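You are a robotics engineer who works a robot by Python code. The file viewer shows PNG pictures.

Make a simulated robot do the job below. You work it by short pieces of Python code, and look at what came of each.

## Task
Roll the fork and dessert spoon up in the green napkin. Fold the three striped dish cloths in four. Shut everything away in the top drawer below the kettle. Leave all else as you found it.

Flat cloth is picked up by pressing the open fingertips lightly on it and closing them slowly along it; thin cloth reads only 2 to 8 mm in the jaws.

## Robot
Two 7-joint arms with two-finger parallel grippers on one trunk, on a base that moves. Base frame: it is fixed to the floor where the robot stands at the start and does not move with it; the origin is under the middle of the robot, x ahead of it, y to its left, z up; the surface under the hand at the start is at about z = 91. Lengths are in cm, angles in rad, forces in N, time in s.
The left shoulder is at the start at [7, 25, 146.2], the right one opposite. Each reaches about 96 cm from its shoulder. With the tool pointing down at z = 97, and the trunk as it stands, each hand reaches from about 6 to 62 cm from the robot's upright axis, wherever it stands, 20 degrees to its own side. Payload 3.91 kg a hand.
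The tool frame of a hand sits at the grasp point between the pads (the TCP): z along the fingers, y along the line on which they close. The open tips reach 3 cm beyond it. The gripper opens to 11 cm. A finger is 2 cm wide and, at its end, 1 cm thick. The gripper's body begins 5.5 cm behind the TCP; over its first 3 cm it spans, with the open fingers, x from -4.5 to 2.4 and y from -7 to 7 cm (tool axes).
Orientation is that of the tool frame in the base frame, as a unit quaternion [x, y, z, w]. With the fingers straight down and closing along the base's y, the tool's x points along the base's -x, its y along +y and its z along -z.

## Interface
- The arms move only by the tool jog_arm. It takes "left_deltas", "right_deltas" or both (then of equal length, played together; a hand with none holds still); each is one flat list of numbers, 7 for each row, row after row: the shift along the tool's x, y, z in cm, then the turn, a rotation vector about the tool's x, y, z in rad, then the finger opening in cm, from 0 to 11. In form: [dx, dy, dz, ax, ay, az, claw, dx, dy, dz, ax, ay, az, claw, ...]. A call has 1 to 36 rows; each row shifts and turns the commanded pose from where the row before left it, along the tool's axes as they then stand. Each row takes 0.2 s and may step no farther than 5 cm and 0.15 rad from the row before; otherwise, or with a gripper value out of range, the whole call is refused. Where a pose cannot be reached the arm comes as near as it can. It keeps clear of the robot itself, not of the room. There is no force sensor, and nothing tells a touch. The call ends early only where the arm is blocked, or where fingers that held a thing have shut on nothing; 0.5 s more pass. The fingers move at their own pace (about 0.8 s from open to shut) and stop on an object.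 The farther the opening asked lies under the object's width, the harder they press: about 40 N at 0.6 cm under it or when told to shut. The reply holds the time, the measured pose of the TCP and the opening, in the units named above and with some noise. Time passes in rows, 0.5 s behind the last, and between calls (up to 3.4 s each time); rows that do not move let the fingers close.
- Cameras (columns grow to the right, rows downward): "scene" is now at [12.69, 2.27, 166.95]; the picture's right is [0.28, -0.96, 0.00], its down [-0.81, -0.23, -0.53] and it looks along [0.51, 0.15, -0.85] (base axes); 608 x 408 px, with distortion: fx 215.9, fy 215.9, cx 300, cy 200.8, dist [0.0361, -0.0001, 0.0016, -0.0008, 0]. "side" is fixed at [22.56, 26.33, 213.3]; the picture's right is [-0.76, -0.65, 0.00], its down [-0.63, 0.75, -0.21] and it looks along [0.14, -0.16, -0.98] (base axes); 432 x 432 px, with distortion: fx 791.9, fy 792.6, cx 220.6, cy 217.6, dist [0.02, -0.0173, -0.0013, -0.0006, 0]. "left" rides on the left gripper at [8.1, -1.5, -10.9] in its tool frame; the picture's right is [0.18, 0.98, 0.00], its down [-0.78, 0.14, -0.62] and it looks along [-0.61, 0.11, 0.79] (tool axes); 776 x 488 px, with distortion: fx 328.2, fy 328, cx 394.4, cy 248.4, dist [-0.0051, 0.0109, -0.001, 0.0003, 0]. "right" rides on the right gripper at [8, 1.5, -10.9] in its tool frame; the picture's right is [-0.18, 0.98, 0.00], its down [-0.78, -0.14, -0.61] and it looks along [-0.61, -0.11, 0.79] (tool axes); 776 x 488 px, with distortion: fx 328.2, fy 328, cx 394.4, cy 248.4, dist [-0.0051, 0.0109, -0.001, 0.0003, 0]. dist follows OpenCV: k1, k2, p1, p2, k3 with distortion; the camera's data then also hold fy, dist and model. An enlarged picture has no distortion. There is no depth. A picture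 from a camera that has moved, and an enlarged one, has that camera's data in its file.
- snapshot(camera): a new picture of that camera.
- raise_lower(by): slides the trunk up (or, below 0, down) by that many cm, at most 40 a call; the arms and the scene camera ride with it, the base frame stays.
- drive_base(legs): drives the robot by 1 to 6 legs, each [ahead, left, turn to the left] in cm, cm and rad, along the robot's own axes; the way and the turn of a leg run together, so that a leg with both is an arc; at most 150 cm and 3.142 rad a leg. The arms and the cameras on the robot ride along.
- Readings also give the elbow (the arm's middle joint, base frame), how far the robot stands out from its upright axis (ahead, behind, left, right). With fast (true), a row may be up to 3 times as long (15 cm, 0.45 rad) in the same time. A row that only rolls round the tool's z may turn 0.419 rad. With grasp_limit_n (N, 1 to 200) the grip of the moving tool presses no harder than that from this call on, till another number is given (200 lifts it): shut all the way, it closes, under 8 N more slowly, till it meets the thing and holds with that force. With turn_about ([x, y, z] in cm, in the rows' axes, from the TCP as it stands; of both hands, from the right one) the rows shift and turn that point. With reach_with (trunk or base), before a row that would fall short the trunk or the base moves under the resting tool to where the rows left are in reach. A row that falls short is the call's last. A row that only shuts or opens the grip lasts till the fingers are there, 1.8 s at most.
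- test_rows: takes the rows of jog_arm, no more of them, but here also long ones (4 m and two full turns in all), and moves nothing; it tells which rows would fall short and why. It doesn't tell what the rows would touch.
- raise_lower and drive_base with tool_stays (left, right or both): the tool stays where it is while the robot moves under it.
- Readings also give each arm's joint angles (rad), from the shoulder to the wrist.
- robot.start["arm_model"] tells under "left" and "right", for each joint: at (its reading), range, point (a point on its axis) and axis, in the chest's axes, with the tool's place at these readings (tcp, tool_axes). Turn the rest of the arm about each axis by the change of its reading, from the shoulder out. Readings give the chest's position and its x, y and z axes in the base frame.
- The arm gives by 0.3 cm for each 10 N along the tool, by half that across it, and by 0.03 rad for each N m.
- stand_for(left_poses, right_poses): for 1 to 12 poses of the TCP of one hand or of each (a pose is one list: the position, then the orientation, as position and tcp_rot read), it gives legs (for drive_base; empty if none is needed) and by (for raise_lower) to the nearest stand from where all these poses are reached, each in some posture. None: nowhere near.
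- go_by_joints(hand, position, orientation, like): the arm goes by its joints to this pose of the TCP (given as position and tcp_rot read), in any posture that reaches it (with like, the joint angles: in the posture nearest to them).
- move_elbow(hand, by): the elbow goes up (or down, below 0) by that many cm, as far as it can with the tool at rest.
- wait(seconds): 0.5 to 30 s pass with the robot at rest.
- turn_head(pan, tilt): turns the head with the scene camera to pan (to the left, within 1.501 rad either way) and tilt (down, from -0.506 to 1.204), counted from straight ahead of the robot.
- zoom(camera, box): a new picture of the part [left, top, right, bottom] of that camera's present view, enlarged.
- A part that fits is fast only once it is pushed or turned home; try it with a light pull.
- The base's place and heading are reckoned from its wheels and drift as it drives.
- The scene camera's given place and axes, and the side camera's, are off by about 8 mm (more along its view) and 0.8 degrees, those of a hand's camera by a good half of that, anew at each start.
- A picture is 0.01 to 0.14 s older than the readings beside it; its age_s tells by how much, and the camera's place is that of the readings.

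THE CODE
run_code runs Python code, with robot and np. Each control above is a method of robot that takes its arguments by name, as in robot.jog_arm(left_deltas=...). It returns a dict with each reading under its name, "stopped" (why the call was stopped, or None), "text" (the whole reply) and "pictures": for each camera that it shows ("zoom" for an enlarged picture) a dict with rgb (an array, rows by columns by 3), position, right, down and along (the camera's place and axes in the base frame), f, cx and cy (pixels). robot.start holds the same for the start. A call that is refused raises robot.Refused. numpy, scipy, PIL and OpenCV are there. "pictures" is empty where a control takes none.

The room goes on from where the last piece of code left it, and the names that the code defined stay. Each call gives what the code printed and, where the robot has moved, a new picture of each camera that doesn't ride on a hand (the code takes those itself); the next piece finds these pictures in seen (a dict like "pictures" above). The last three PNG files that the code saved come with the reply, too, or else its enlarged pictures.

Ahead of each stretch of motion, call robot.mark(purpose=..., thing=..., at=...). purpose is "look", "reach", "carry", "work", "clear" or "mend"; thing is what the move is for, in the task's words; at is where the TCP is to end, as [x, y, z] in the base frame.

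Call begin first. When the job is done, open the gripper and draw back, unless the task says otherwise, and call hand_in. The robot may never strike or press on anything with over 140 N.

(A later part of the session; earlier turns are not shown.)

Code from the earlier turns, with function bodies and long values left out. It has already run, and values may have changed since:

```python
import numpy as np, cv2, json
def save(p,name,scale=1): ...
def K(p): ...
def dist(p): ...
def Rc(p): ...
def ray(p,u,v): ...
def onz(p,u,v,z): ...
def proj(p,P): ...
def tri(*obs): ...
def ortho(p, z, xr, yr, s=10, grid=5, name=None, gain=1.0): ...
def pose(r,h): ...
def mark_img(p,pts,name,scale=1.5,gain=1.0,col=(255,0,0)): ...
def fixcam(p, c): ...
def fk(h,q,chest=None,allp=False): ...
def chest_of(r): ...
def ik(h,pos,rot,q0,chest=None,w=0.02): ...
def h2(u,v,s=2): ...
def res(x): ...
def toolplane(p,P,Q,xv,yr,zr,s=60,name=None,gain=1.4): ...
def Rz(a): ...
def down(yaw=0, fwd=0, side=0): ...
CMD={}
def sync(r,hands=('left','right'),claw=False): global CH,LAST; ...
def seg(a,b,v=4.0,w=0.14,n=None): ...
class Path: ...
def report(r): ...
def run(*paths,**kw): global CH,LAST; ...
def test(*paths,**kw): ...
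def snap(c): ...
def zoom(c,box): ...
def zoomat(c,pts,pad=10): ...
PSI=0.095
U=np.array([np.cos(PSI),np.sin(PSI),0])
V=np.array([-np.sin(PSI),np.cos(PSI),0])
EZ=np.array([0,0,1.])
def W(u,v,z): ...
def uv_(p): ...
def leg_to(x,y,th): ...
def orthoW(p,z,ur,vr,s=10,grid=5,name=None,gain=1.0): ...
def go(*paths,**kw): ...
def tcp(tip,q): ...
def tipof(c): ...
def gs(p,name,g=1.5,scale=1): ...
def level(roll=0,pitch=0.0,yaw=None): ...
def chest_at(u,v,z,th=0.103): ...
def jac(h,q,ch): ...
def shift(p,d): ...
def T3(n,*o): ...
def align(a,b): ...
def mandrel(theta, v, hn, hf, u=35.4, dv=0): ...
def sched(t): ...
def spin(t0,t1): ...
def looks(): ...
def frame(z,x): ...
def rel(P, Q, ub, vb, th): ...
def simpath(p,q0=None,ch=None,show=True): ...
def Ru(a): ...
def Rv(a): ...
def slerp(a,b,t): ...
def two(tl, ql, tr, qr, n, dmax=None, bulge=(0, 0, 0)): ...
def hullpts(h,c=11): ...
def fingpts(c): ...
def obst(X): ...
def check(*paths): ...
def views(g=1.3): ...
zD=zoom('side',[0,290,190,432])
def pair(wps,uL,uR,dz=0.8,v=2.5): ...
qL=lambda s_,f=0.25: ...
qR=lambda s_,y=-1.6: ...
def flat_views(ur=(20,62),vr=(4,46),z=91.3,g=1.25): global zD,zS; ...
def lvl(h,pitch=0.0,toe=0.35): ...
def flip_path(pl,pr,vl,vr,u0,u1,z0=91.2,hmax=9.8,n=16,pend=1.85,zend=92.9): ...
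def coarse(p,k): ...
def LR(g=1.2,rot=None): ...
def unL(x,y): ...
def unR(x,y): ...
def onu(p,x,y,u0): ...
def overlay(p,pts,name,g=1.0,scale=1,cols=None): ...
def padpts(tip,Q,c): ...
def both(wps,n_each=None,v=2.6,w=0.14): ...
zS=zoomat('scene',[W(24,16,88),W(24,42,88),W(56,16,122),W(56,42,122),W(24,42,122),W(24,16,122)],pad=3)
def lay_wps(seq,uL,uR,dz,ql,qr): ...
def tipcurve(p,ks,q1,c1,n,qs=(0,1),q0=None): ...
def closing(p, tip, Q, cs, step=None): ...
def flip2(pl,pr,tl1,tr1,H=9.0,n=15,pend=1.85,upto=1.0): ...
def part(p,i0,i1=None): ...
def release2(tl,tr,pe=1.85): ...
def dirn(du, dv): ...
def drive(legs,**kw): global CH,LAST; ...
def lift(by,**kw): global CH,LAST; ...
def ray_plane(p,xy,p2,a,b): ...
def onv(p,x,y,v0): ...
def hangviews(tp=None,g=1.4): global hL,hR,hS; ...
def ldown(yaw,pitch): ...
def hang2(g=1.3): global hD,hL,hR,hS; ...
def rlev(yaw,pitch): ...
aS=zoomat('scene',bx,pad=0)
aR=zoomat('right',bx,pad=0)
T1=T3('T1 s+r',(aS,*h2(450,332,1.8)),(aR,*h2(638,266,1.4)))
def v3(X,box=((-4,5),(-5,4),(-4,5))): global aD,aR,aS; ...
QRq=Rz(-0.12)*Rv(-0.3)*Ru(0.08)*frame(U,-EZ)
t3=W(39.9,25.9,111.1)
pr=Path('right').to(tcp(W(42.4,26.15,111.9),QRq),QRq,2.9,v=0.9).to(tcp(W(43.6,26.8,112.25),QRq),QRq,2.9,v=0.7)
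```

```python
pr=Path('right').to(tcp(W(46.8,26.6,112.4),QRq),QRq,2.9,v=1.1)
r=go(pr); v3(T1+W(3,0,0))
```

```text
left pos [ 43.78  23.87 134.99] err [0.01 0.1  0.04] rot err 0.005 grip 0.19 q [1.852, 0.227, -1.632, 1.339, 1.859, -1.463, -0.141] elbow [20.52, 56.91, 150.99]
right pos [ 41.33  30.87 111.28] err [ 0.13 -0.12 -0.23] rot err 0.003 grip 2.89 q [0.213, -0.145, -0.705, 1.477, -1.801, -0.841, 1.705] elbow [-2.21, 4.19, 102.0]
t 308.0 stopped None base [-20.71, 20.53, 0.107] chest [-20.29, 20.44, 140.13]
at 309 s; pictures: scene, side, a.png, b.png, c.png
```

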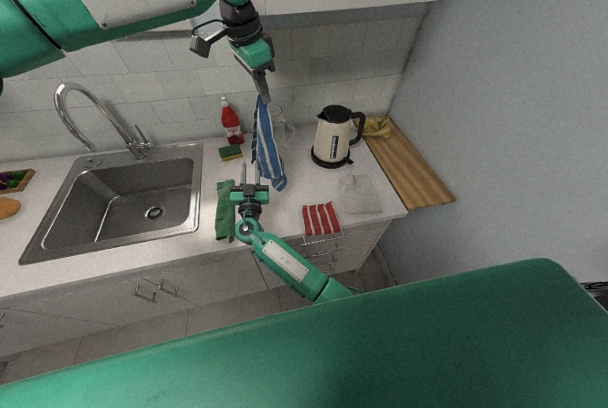

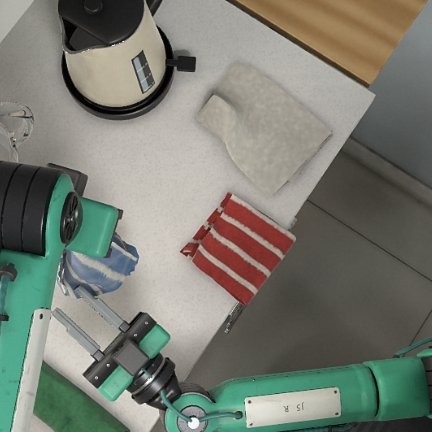

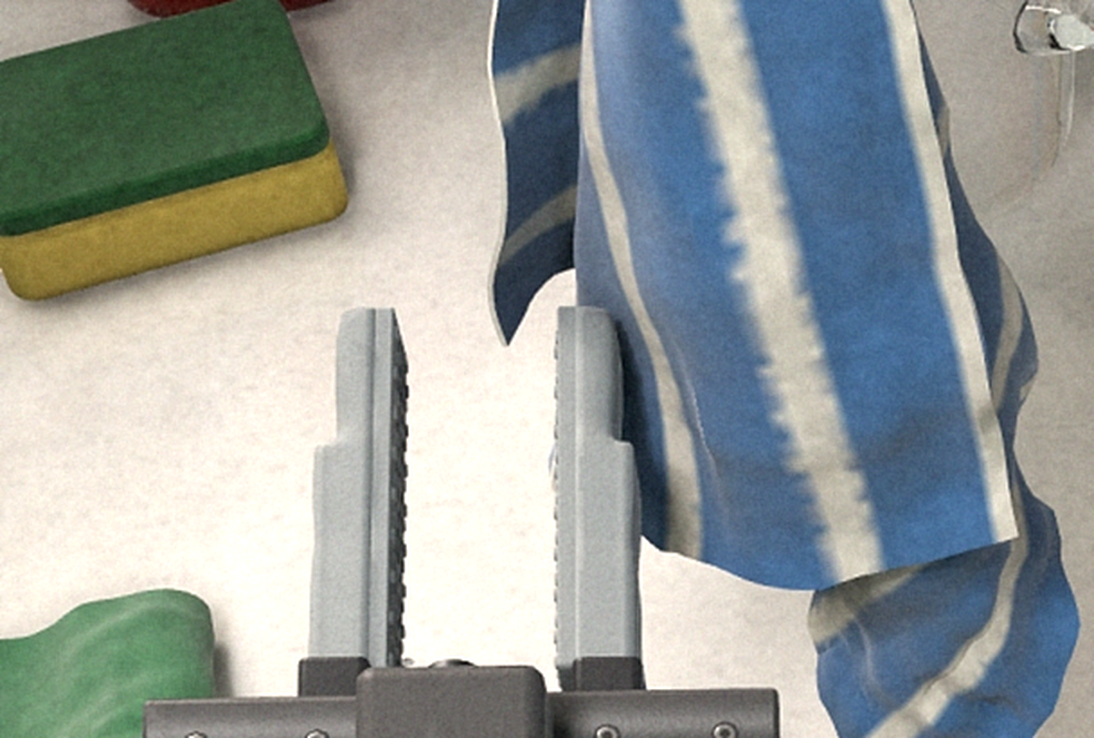

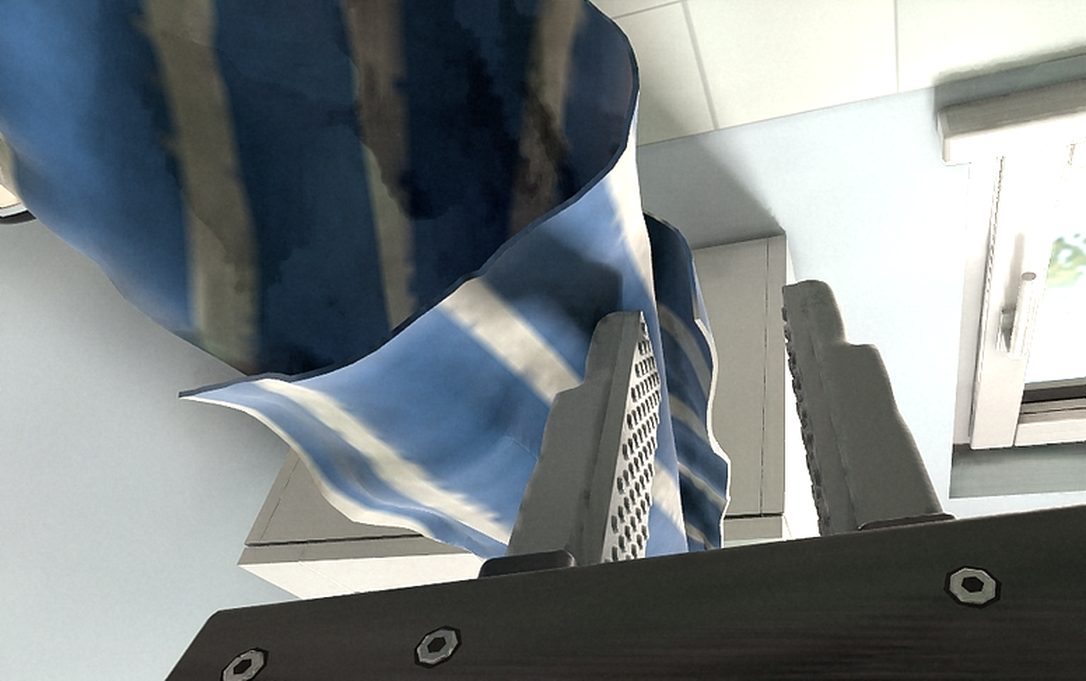

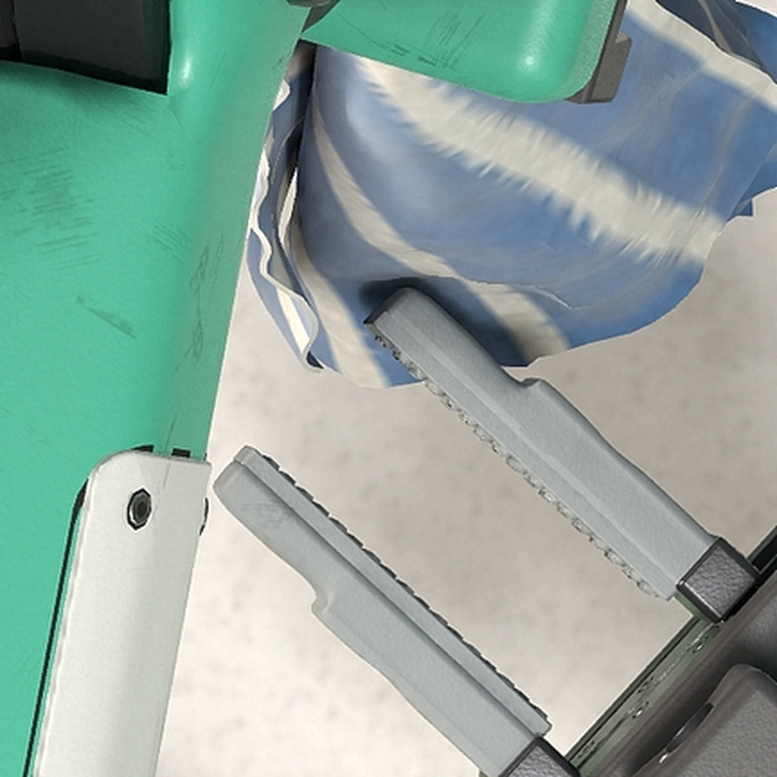

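```python
pr=Path('right').to(tcp(W(47.3,28.8,112.5),QRq),QRq,2.9,v=0.8)
r=go(pr); v3(T1+W(3,1.5,0))
```

```text
left pos [ 43.78  23.88 134.99] err [0.01 0.11 0.04] rot err 0.005 grip 0.19 q [1.852, 0.227, -1.63, 1.339, 1.859, -1.463, -0.141] elbow [20.52, 56.91, 150.99]
right pos [ 41.6   33.19 111.4 ] err [ 0.11 -0.04 -0.21] rot err 0.004 grip 2.89 q [0.279, -0.147, -0.782, 1.415, -1.744, -0.922, 1.698] elbow [0.11, 4.7, 102.71]
t 310.3 stopped None base [-20.71, 20.53, 0.107] chest [-20.28, 20.45, 140.1]
at 312 s; pictures: scene, side, a.png, b.png, c.png
```

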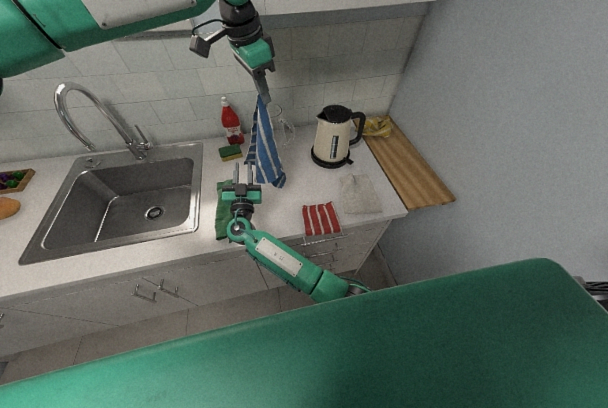

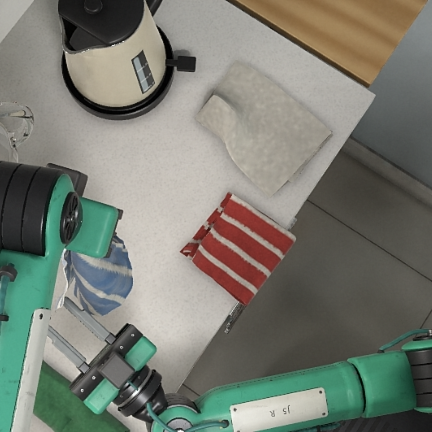

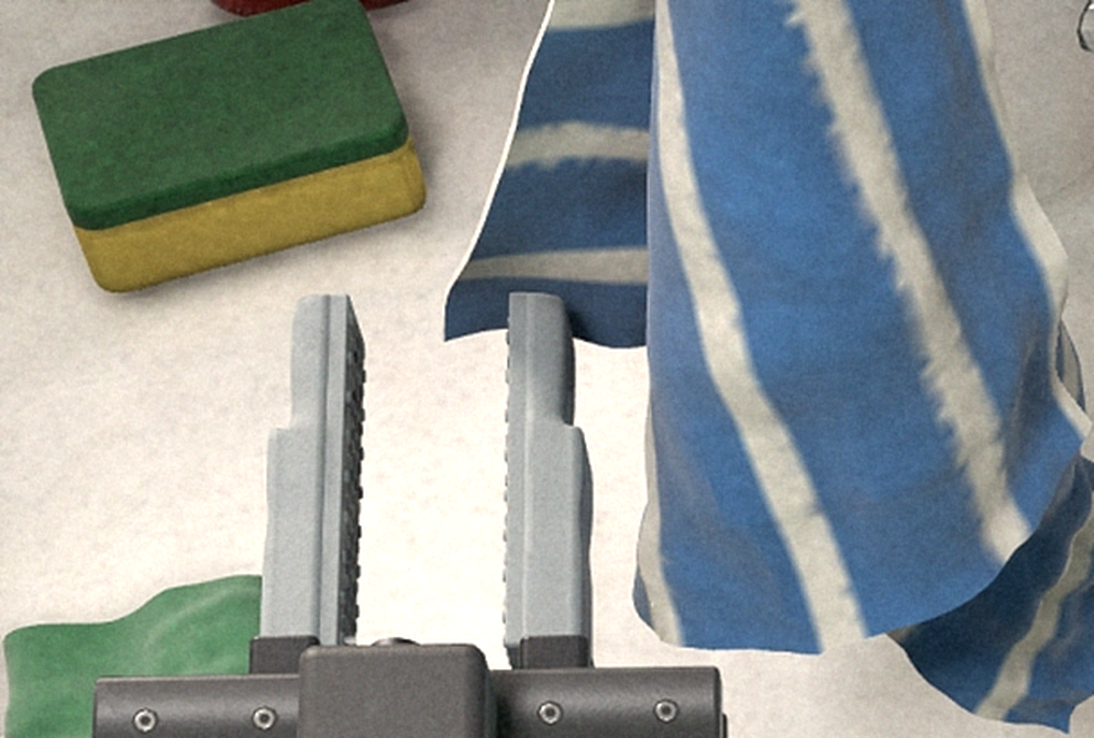

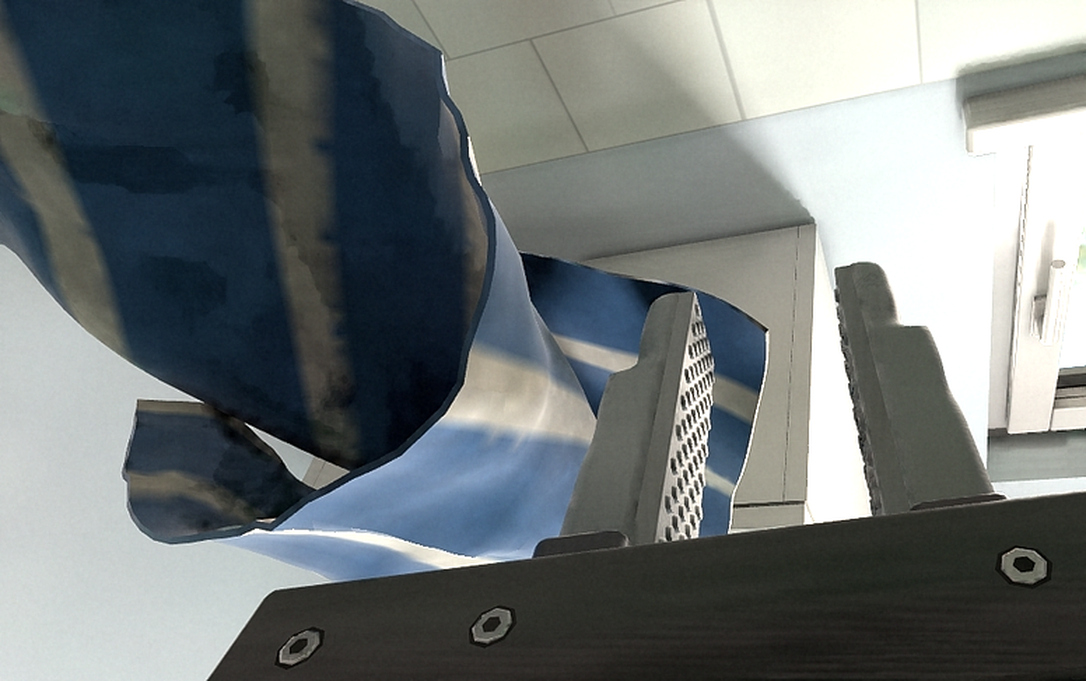

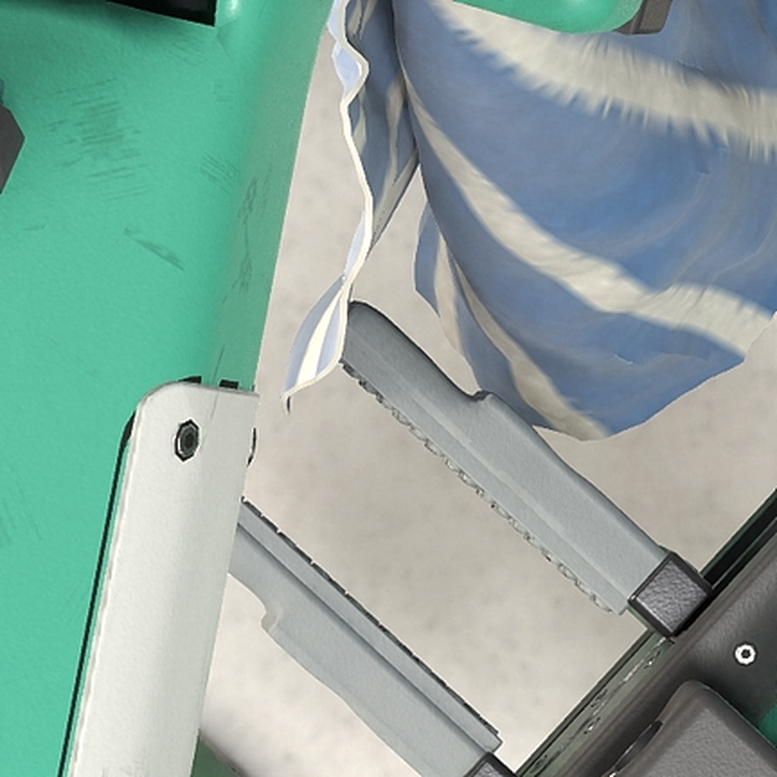

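```python
QRq2=Rz(-0.25)*Rv(-0.3)*Ru(0.08)*frame(U,-EZ)
pr=Path('right').to(tcp(W(45.6,28.6,112.4),QRq2),QRq2,2.9,n=2).to(tcp(W(44.3,28.0,112.3),QRq2),QRq2,2.9,n=2)
r=go(pr); v3(T1+W(1,1.5,0))
```

```text
left pos [ 43.75  23.89 135.  ] err [-0.02  0.12  0.05] rot err 0.005 grip 0.19 q [1.852, 0.229, -1.632, 1.339, 1.859, -1.463, -0.141] elbow [20.52, 56.91, 150.99]
right pos [ 38.61  32.48 111.3 ] err [-0.   -0.04 -0.11] rot err 0.004 grip 2.89 q [0.318, -0.103, -0.93, 1.435, -1.646, -1.182, 1.627] elbow [1.59, 3.29, 102.91]
t 313.2 stopped None base [-20.71, 20.53, 0.107] chest [-20.33, 20.44, 140.12]
at 314 s; pictures: scene, side, a.png, b.png, c.png
```

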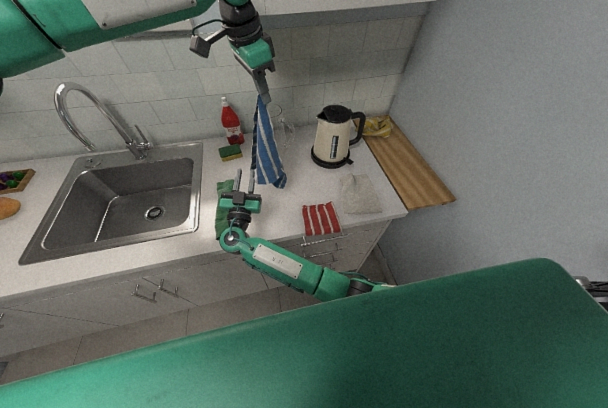

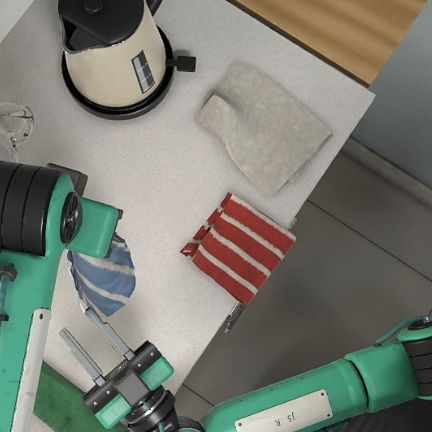

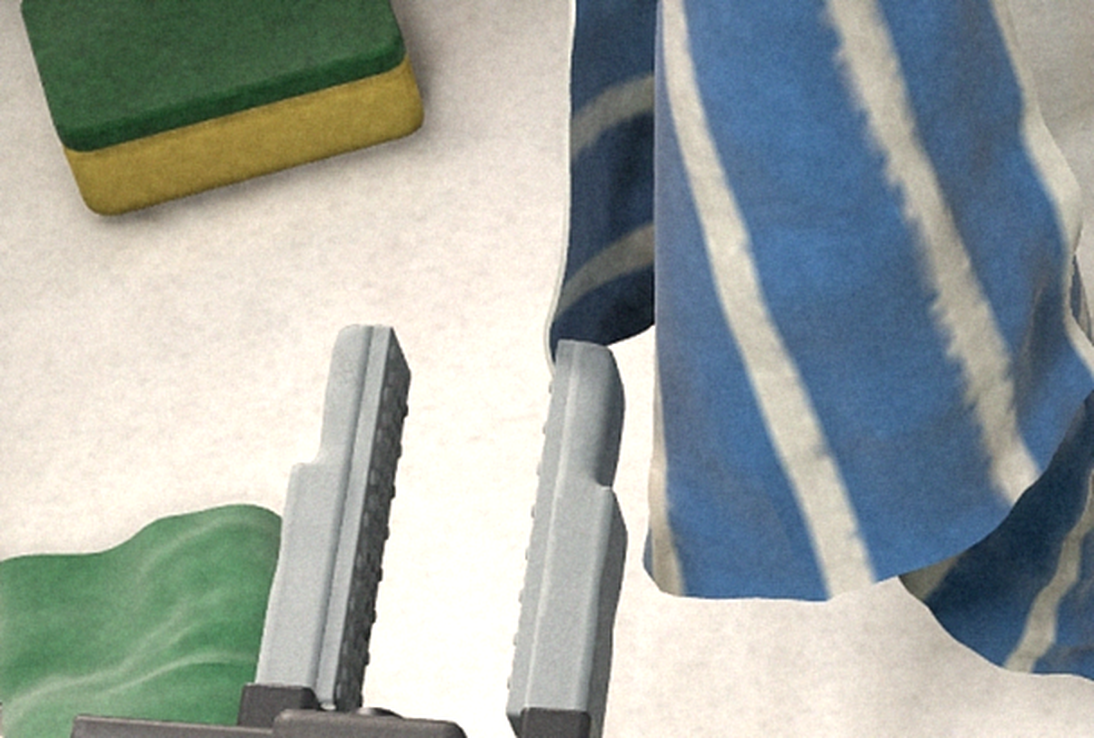

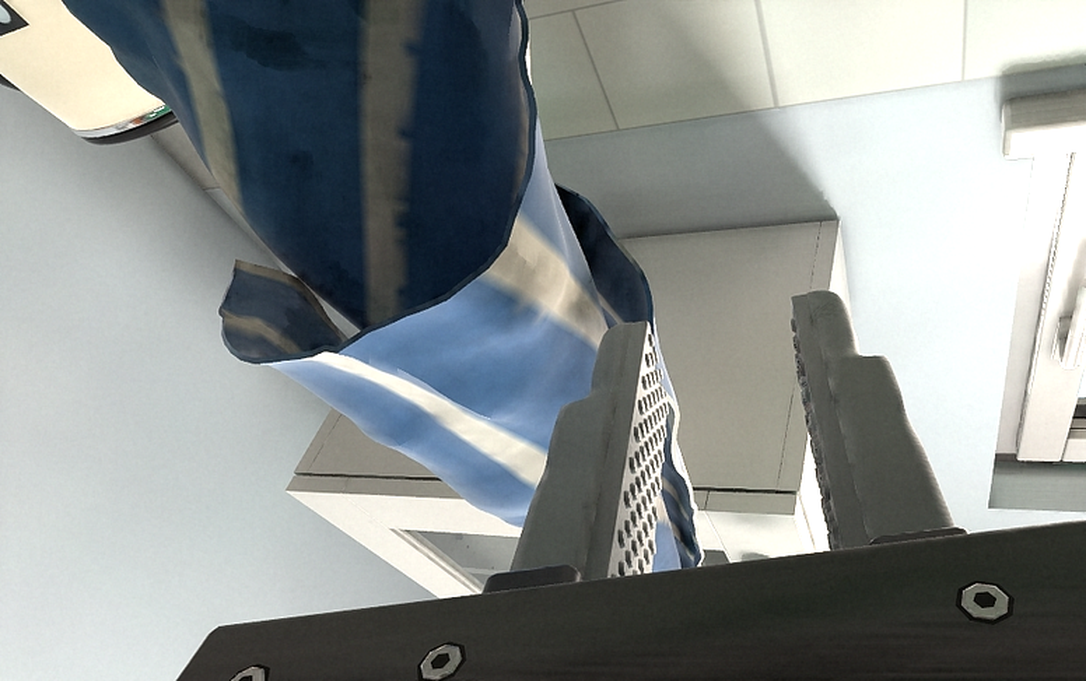

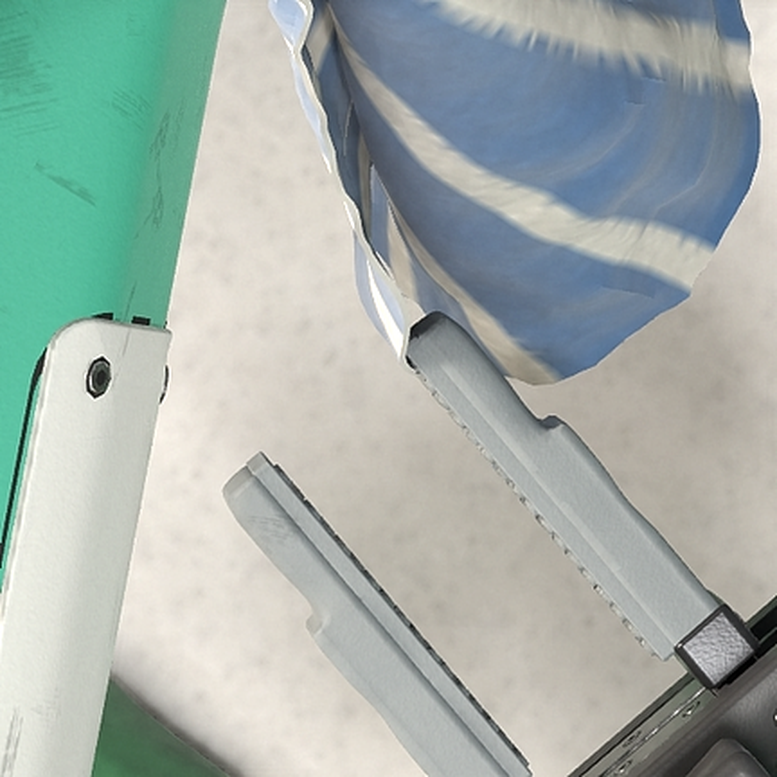

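```python
t0=tipof(CMD['right']); yv=QRq2.apply([0,1,0]); print(uv_(yv))
sgn=-np.sign(yv@V)   # toward the right finger
t1=t0+QRq2.apply([0,0,0.6])+sgn*yv*0.15+W(0,0,-0.1)
pr=Path('right').to(tcp(t1,QRq2),QRq2,2.9,n=1)
for c in(2.2,1.5,0.8): pr.to(tcp(t1+sgn*yv*(2.9-c)/2,QRq2),QRq2,c,n=1)
closing(pr,t1+sgn*yv*1.3,QRq2,[0,0,0])
r=go(pr); v3(T1+W(1,1.5,0))
```

```text
[0.22373046 0.97165635 0.07634542]
left pos [ 43.78  23.87 135.  ] err [0.01 0.1  0.05] rot err 0.005 grip 0.19 q [1.852, 0.227, -1.63, 1.339, 1.859, -1.463, -0.141] elbow [20.52, 56.91, 150.99]
right pos [ 39.08  30.94 111.15] err [ 0.06 -0.06 -0.13] rot err 0.005 grip 0.16 q [0.311, -0.073, -0.916, 1.463, -1.634, -1.166, 1.623] elbow [1.52, 1.99, 102.71]
t 315.8 stopped None base [-20.71, 20.53, 0.107] chest [-20.29, 20.42, 140.12]
at 316 s; pictures: scene, side, a.png, b.png, c.png
```

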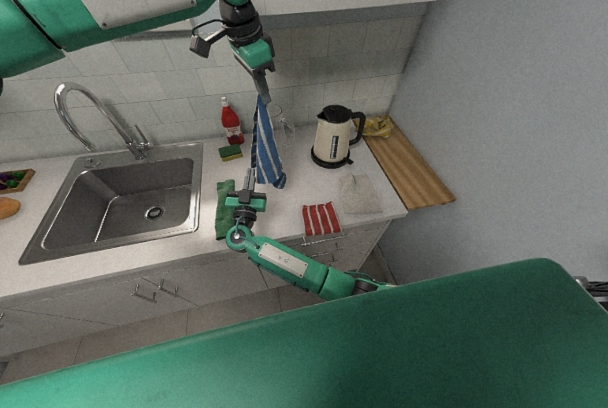

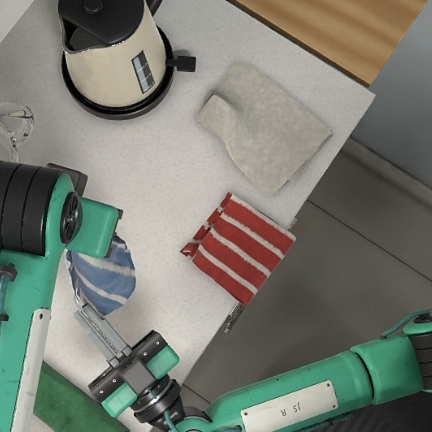

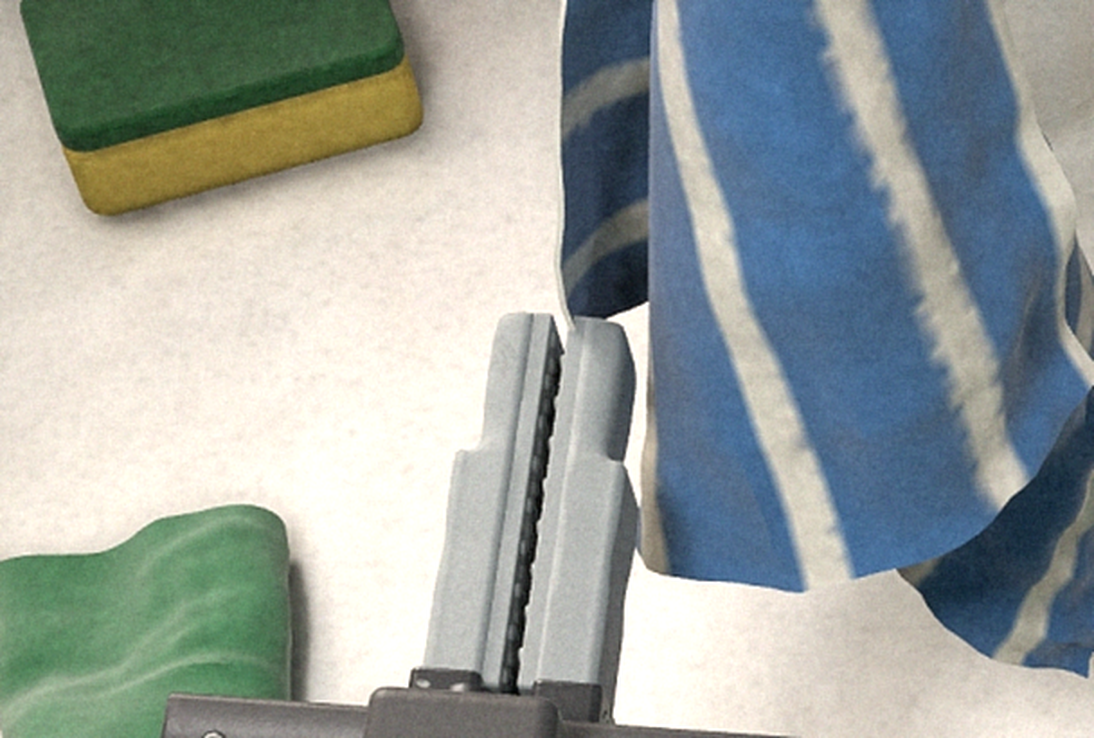

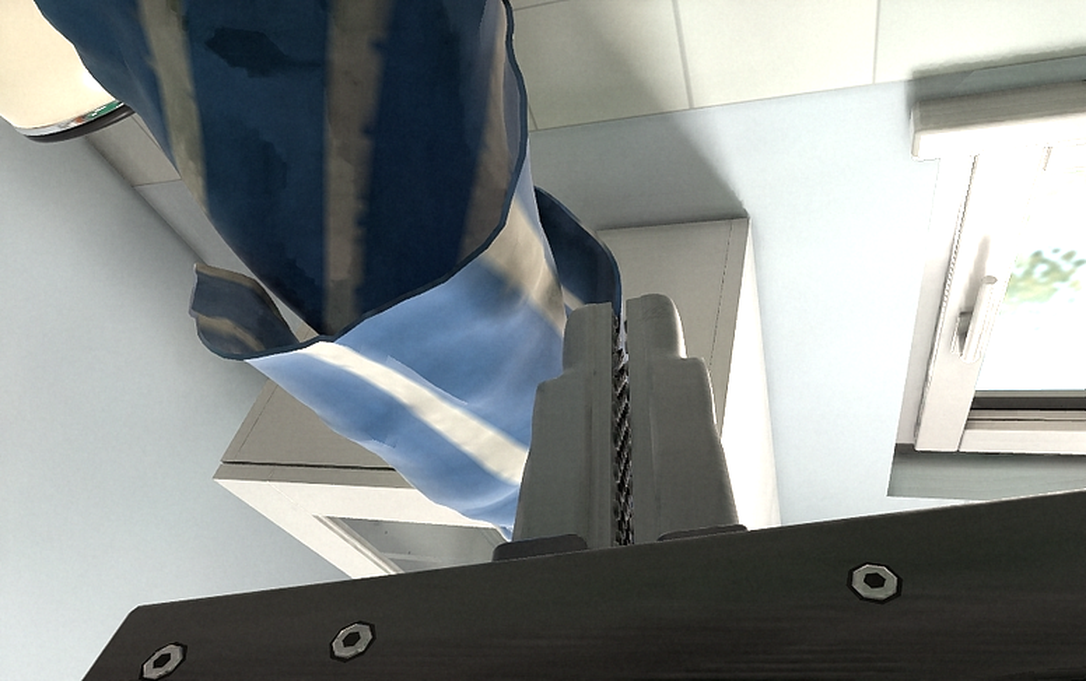

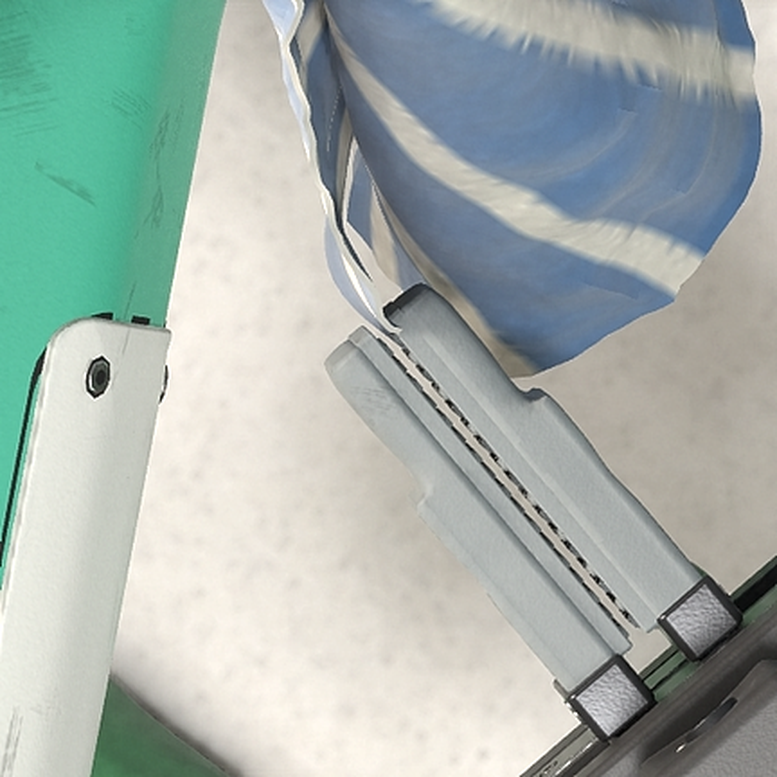

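```python
QLf=down(PSI,fwd=0.35); QRn=rlev(0,0.35)
pl,pr=two(W(51.5,31,118.5),QLf,W(29.0,31,118.5),QRn,14,dmax=1.0)
for i in(0,3,6,9,13): print(uv_(tipof(pl.L[i])).round(1),uv_(tipof(pr.L[i])).round(1))
test(pl,pr); simpath(pl); simpath(pr); check(pl,pr)
```

```text
[ 46.8  19.7 131.5] [ 43.1  27.  112.1]
[ 48.8  21.9 129.6] [ 38.9  28.3 112.5]
[ 50.4  24.4 127. ] [ 35.1  29.4 113.6]
[ 51.4  27.1 123.7] [ 32.   30.2 115.4]
[ 51.5  31.  118.5] [ 29.   31.  118.5]
every row is in reach
[ 1.85  0.24 -1.65  1.33  1.84 -1.43 -0.07] e0.0 elbow [ 26.  55. 151.] wrist [ 45.  23. 153.]
[ 1.84  0.27 -1.68  1.36  1.8  -1.38  0.09] e0.0 elbow [ 26.  56. 150.] wrist [ 45.  25. 152.]
[ 1.84  0.3  -1.71  1.38  1.75 -1.33  0.27] e0.0 elbow [ 25.  57. 150.] wrist [ 45.  26. 150.]
[ 1.83  0.32 -1.75  1.41  1.69 -1.29  0.45] e0.0 elbow [ 25.  58. 150.] wrist [ 45.  27. 148.]
[ 1.82  0.35 -1.79  1.45  1.63 -1.25  0.64] e0.0 elbow [ 25.  59. 149.] wrist [ 45.  28. 146.]
[ 1.81  0.37 -1.83  1.48  1.56 -1.22  0.85] e0.0 elbow [ 25.  60. 148.] wrist [ 45.  29. 143.]
[ 1.79  0.4  -1.87  1.52  1.48 -1.19  1.06] e0.0 elbow [ 25.  61. 148.] wrist [ 44.  30. 141.]
[ 1.78  0.41 -1.89  1.54  1.44 -1.19  1.16] e0.0 elbow [ 25.  62. 147.] wrist [ 44.  31. 139.]
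[ 0.28 -0.08 -0.92  1.51 -1.6  -1.15  1.56] e0.0 elbow [  1.   2. 102.] wrist [ 22.  32. 107.]
[ 0.21 -0.09 -0.93  1.62 -1.51 -1.13  1.42] e0.0 elbow [ -2.   2. 102.] wrist [ 19.  32. 109.]
[ 0.15 -0.1  -0.94  1.73 -1.42 -1.13  1.27] e0.0 elbow [ -4.   3. 101.] wrist [ 16.  32. 111.]
[ 0.1  -0.12 -0.95  1.83 -1.32 -1.14  1.12] e0.0 elbow [ -6.   3. 101.] wrist [ 13.  32. 114.]
[ 0.07 -0.14 -0.96  1.93 -1.22 -1.18  0.96] e0.0 elbow [ -8.   5. 101.] wrist [ 11.  32. 117.]
[ 0.04 -0.18 -0.97  2.01 -1.13 -1.24  0.82] e0.0 elbow [ -9.   6. 101.] wrist [ 10.  32. 121.]
[ 0.03 -0.23 -0.97  2.08 -1.04 -1.33  0.67] e0.0 elbow [ -9.   8. 102.] wrist [  9.  31. 124.]
[ 0.03 -0.26 -0.97  2.11 -1.   -1.37  0.61] e0.0 elbow [ -9.   9. 102.] wrist [  8.  31. 126.]
left {'cupb': 6.7}
right {'counter': 6.8}
between 14.3
at 316 s; pictures: scene, side
```

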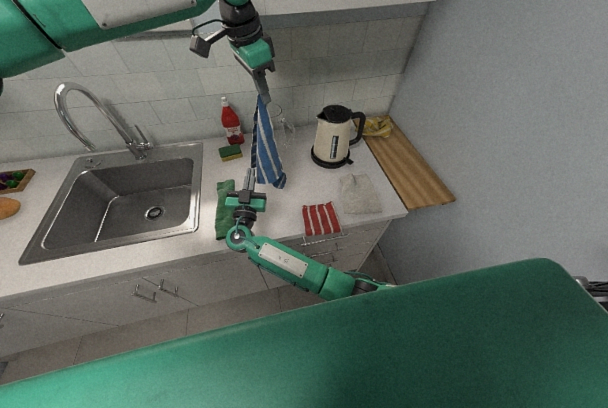

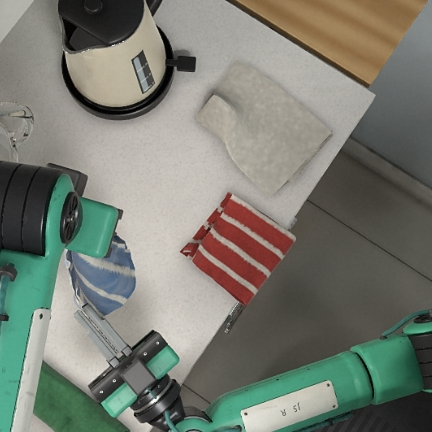

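```python
robot.mark(purpose='work',thing='blue striped dish cloth',at=list(pl.end[0]))
r=go(pl,pr)
def sheetviews():
    global zS,zD
    LR(1.2)
    pts=[W(u_,v_,z_) for u_ in(24,56) for v_ in(25,37) for z_ in(91,121)]
    zS=zoomat('scene',pts,pad=3); gs(zS,'a.png',1.3,2)
    zD=zoomat('side',pts,pad=3); gs(zD,'b.png',1.2,2)
sheetviews()
```

```text
left pos [ 47.37  35.66 121.34] err [0.07 0.01 0.02] rot err 0.005 grip 0.19 q [1.785, 0.407, -1.897, 1.543, 1.449, -1.187, 1.175] elbow [18.61, 63.7, 147.5]
right pos [ 23.15  33.35 119.35] err [ 0.03  0.01 -0.18] rot err 0.002 grip 0.16 q [0.234, -0.131, -1.091, 2.115, -0.892, -1.583, 0.759] elbow [-1.99, 4.19, 102.03]
t 320.5 stopped None base [-20.71, 20.53, 0.107] chest [-20.35, 20.46, 140.13]
at 321 s; pictures: scene, side, LR.png, a.png, b.png
```

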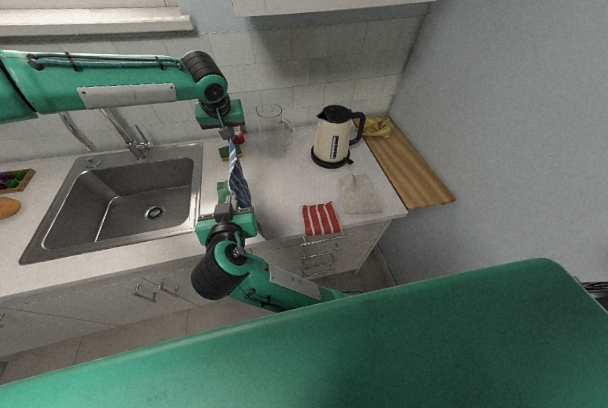

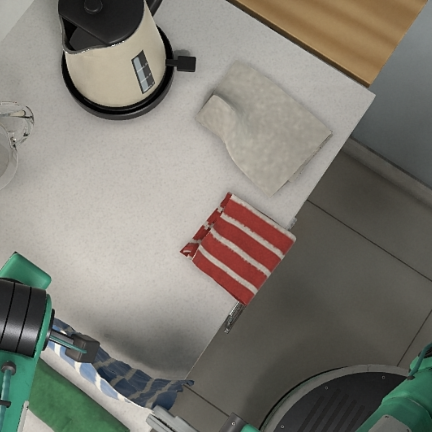

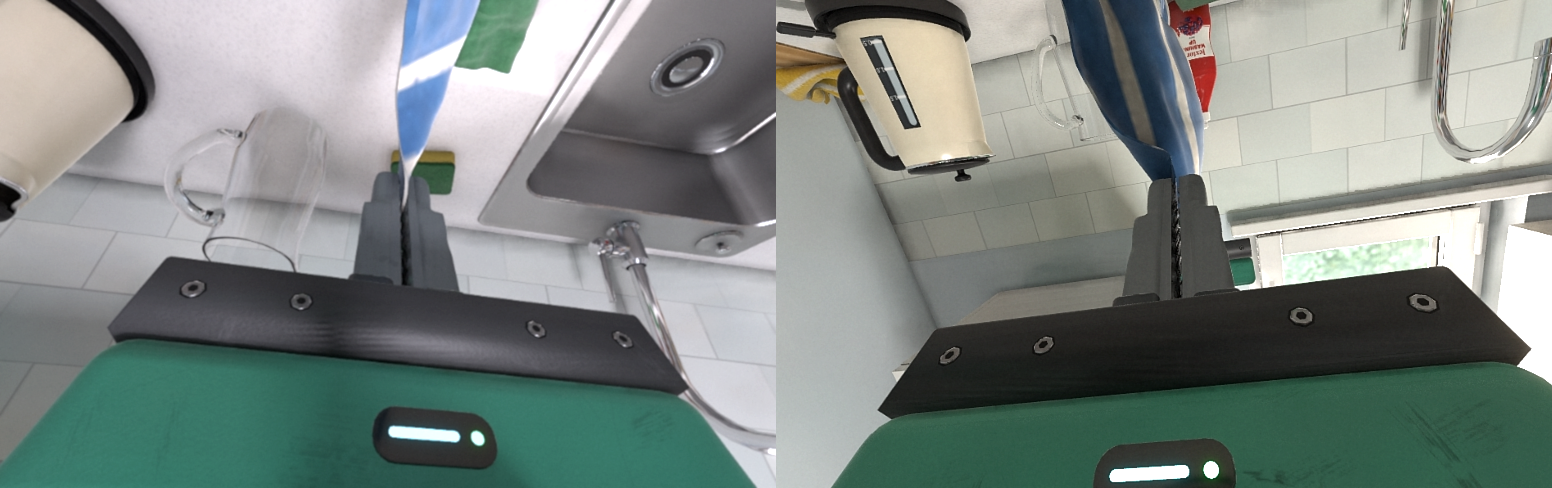

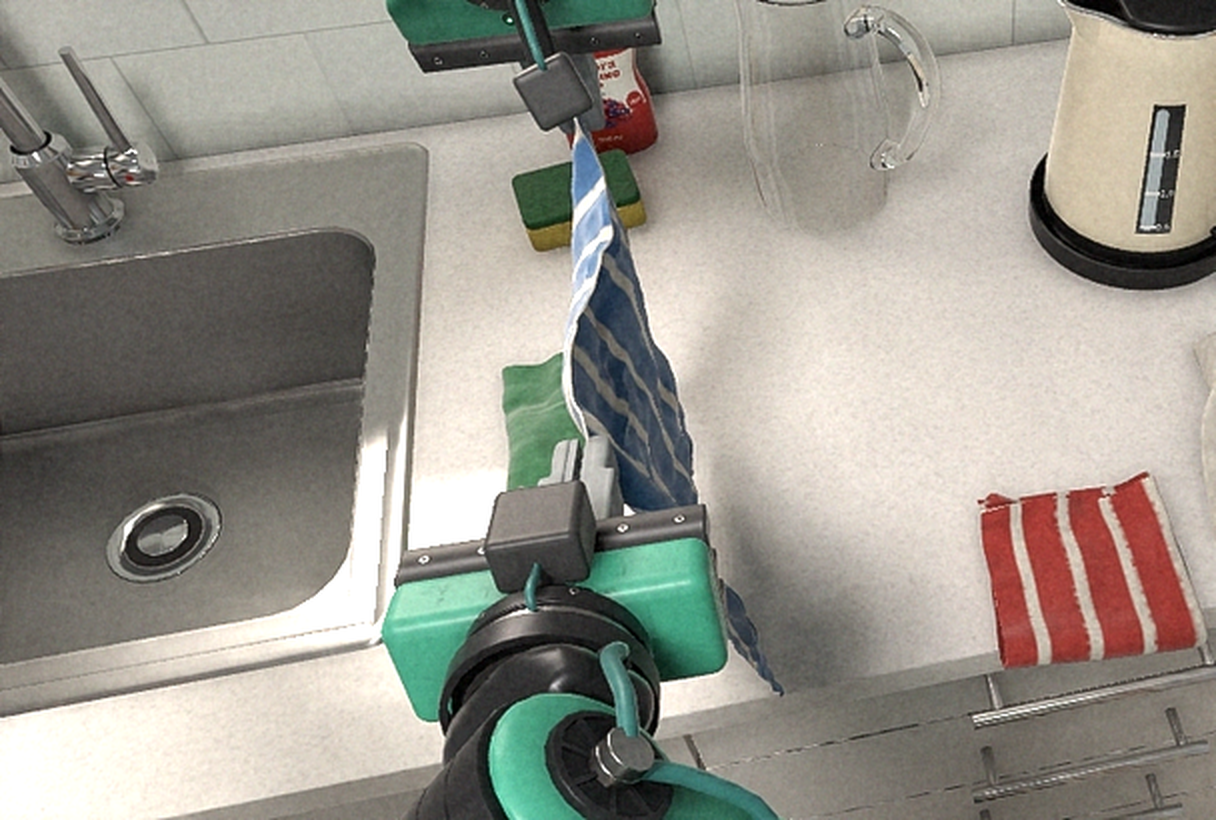

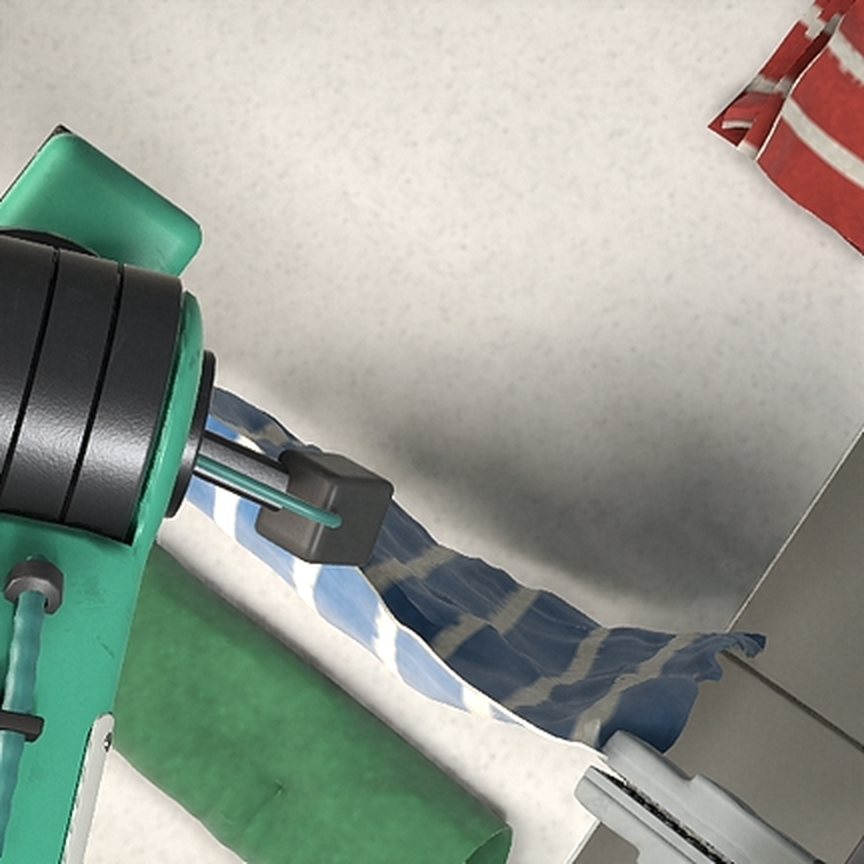

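```python
T3('near bottom',(zS,*h2(782,694,2)),(zD,*h2(765,645,2)))
pL=snap('left'); pR=snap('right')
zz=zoomat('scene',[W(u_,v_,z_) for u_ in(26,56) for v_ in(24,35) for z_ in(92,100)],pad=3); gs(zz,'a.png',1.5,2)
overlay(zz,[W(u_,31,94) for u_ in(30,35,40,45,50,53)],'a.png',1.5,2)
```

```text
near bottom [27.8 25.5 93.8] [0.17, 0.17]
at 321 s; pictures: a.png
```

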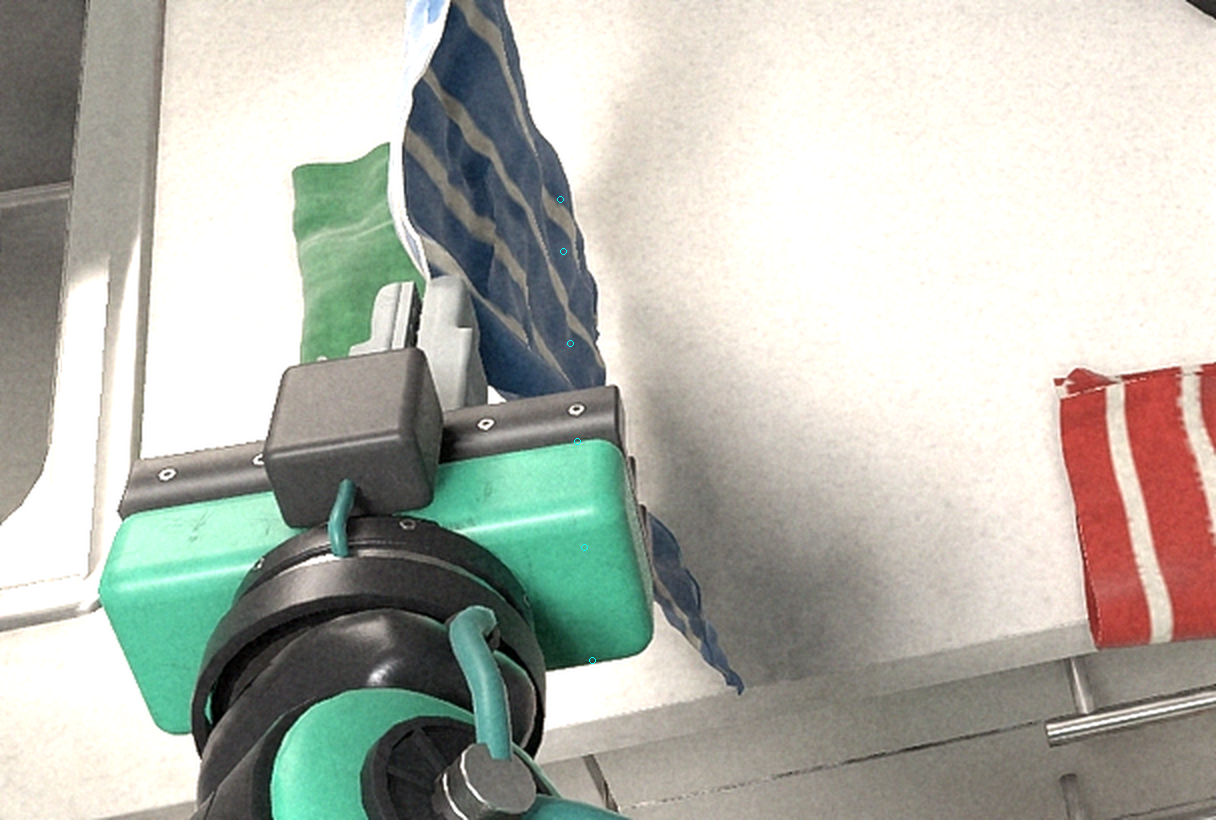

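```python
def lay2(seq,uL,uR,dz,ql,qr): return [(W(uL,v_,z_+dz),ql,W(uR,v_,z_),qr) for v_,z_ in seq]
pl,pr=both(lay2([(33.3,116.6),(32,114.3),(27,112.5)],51.3,28.0,-0.2,QLf,QRn),v=2.0)
check(pl,pr)
robot.mark(purpose='work',thing='blue striped dish cloth',at=list(tcp(W(51.3,16,102.8),QLf)))
r=go(pl,pr)
flat_views()
```

```text
left {}
right {}
between 14.7
left pos [ 47.47  31.61 115.15] err [-0.01 -0.04  0.03] rot err 0.004 grip 0.19 q [1.696, 0.307, -1.934, 1.491, 1.367, -1.124, 1.264] elbow [20.7, 60.2, 144.29]
right pos [ 22.58  29.23 113.42] err [ 0.07 -0.04 -0.11] rot err 0.002 grip 0.16 q [0.18, 0.056, -1.115, 2.149, -0.876, -1.513, 0.902] elbow [-3.21, -3.39, 100.9]
t 323.3 stopped None base [-20.71, 20.53, 0.107] chest [-20.39, 20.48, 140.12]
at 324 s; pictures: scene, side, o1.png, o2.png
```

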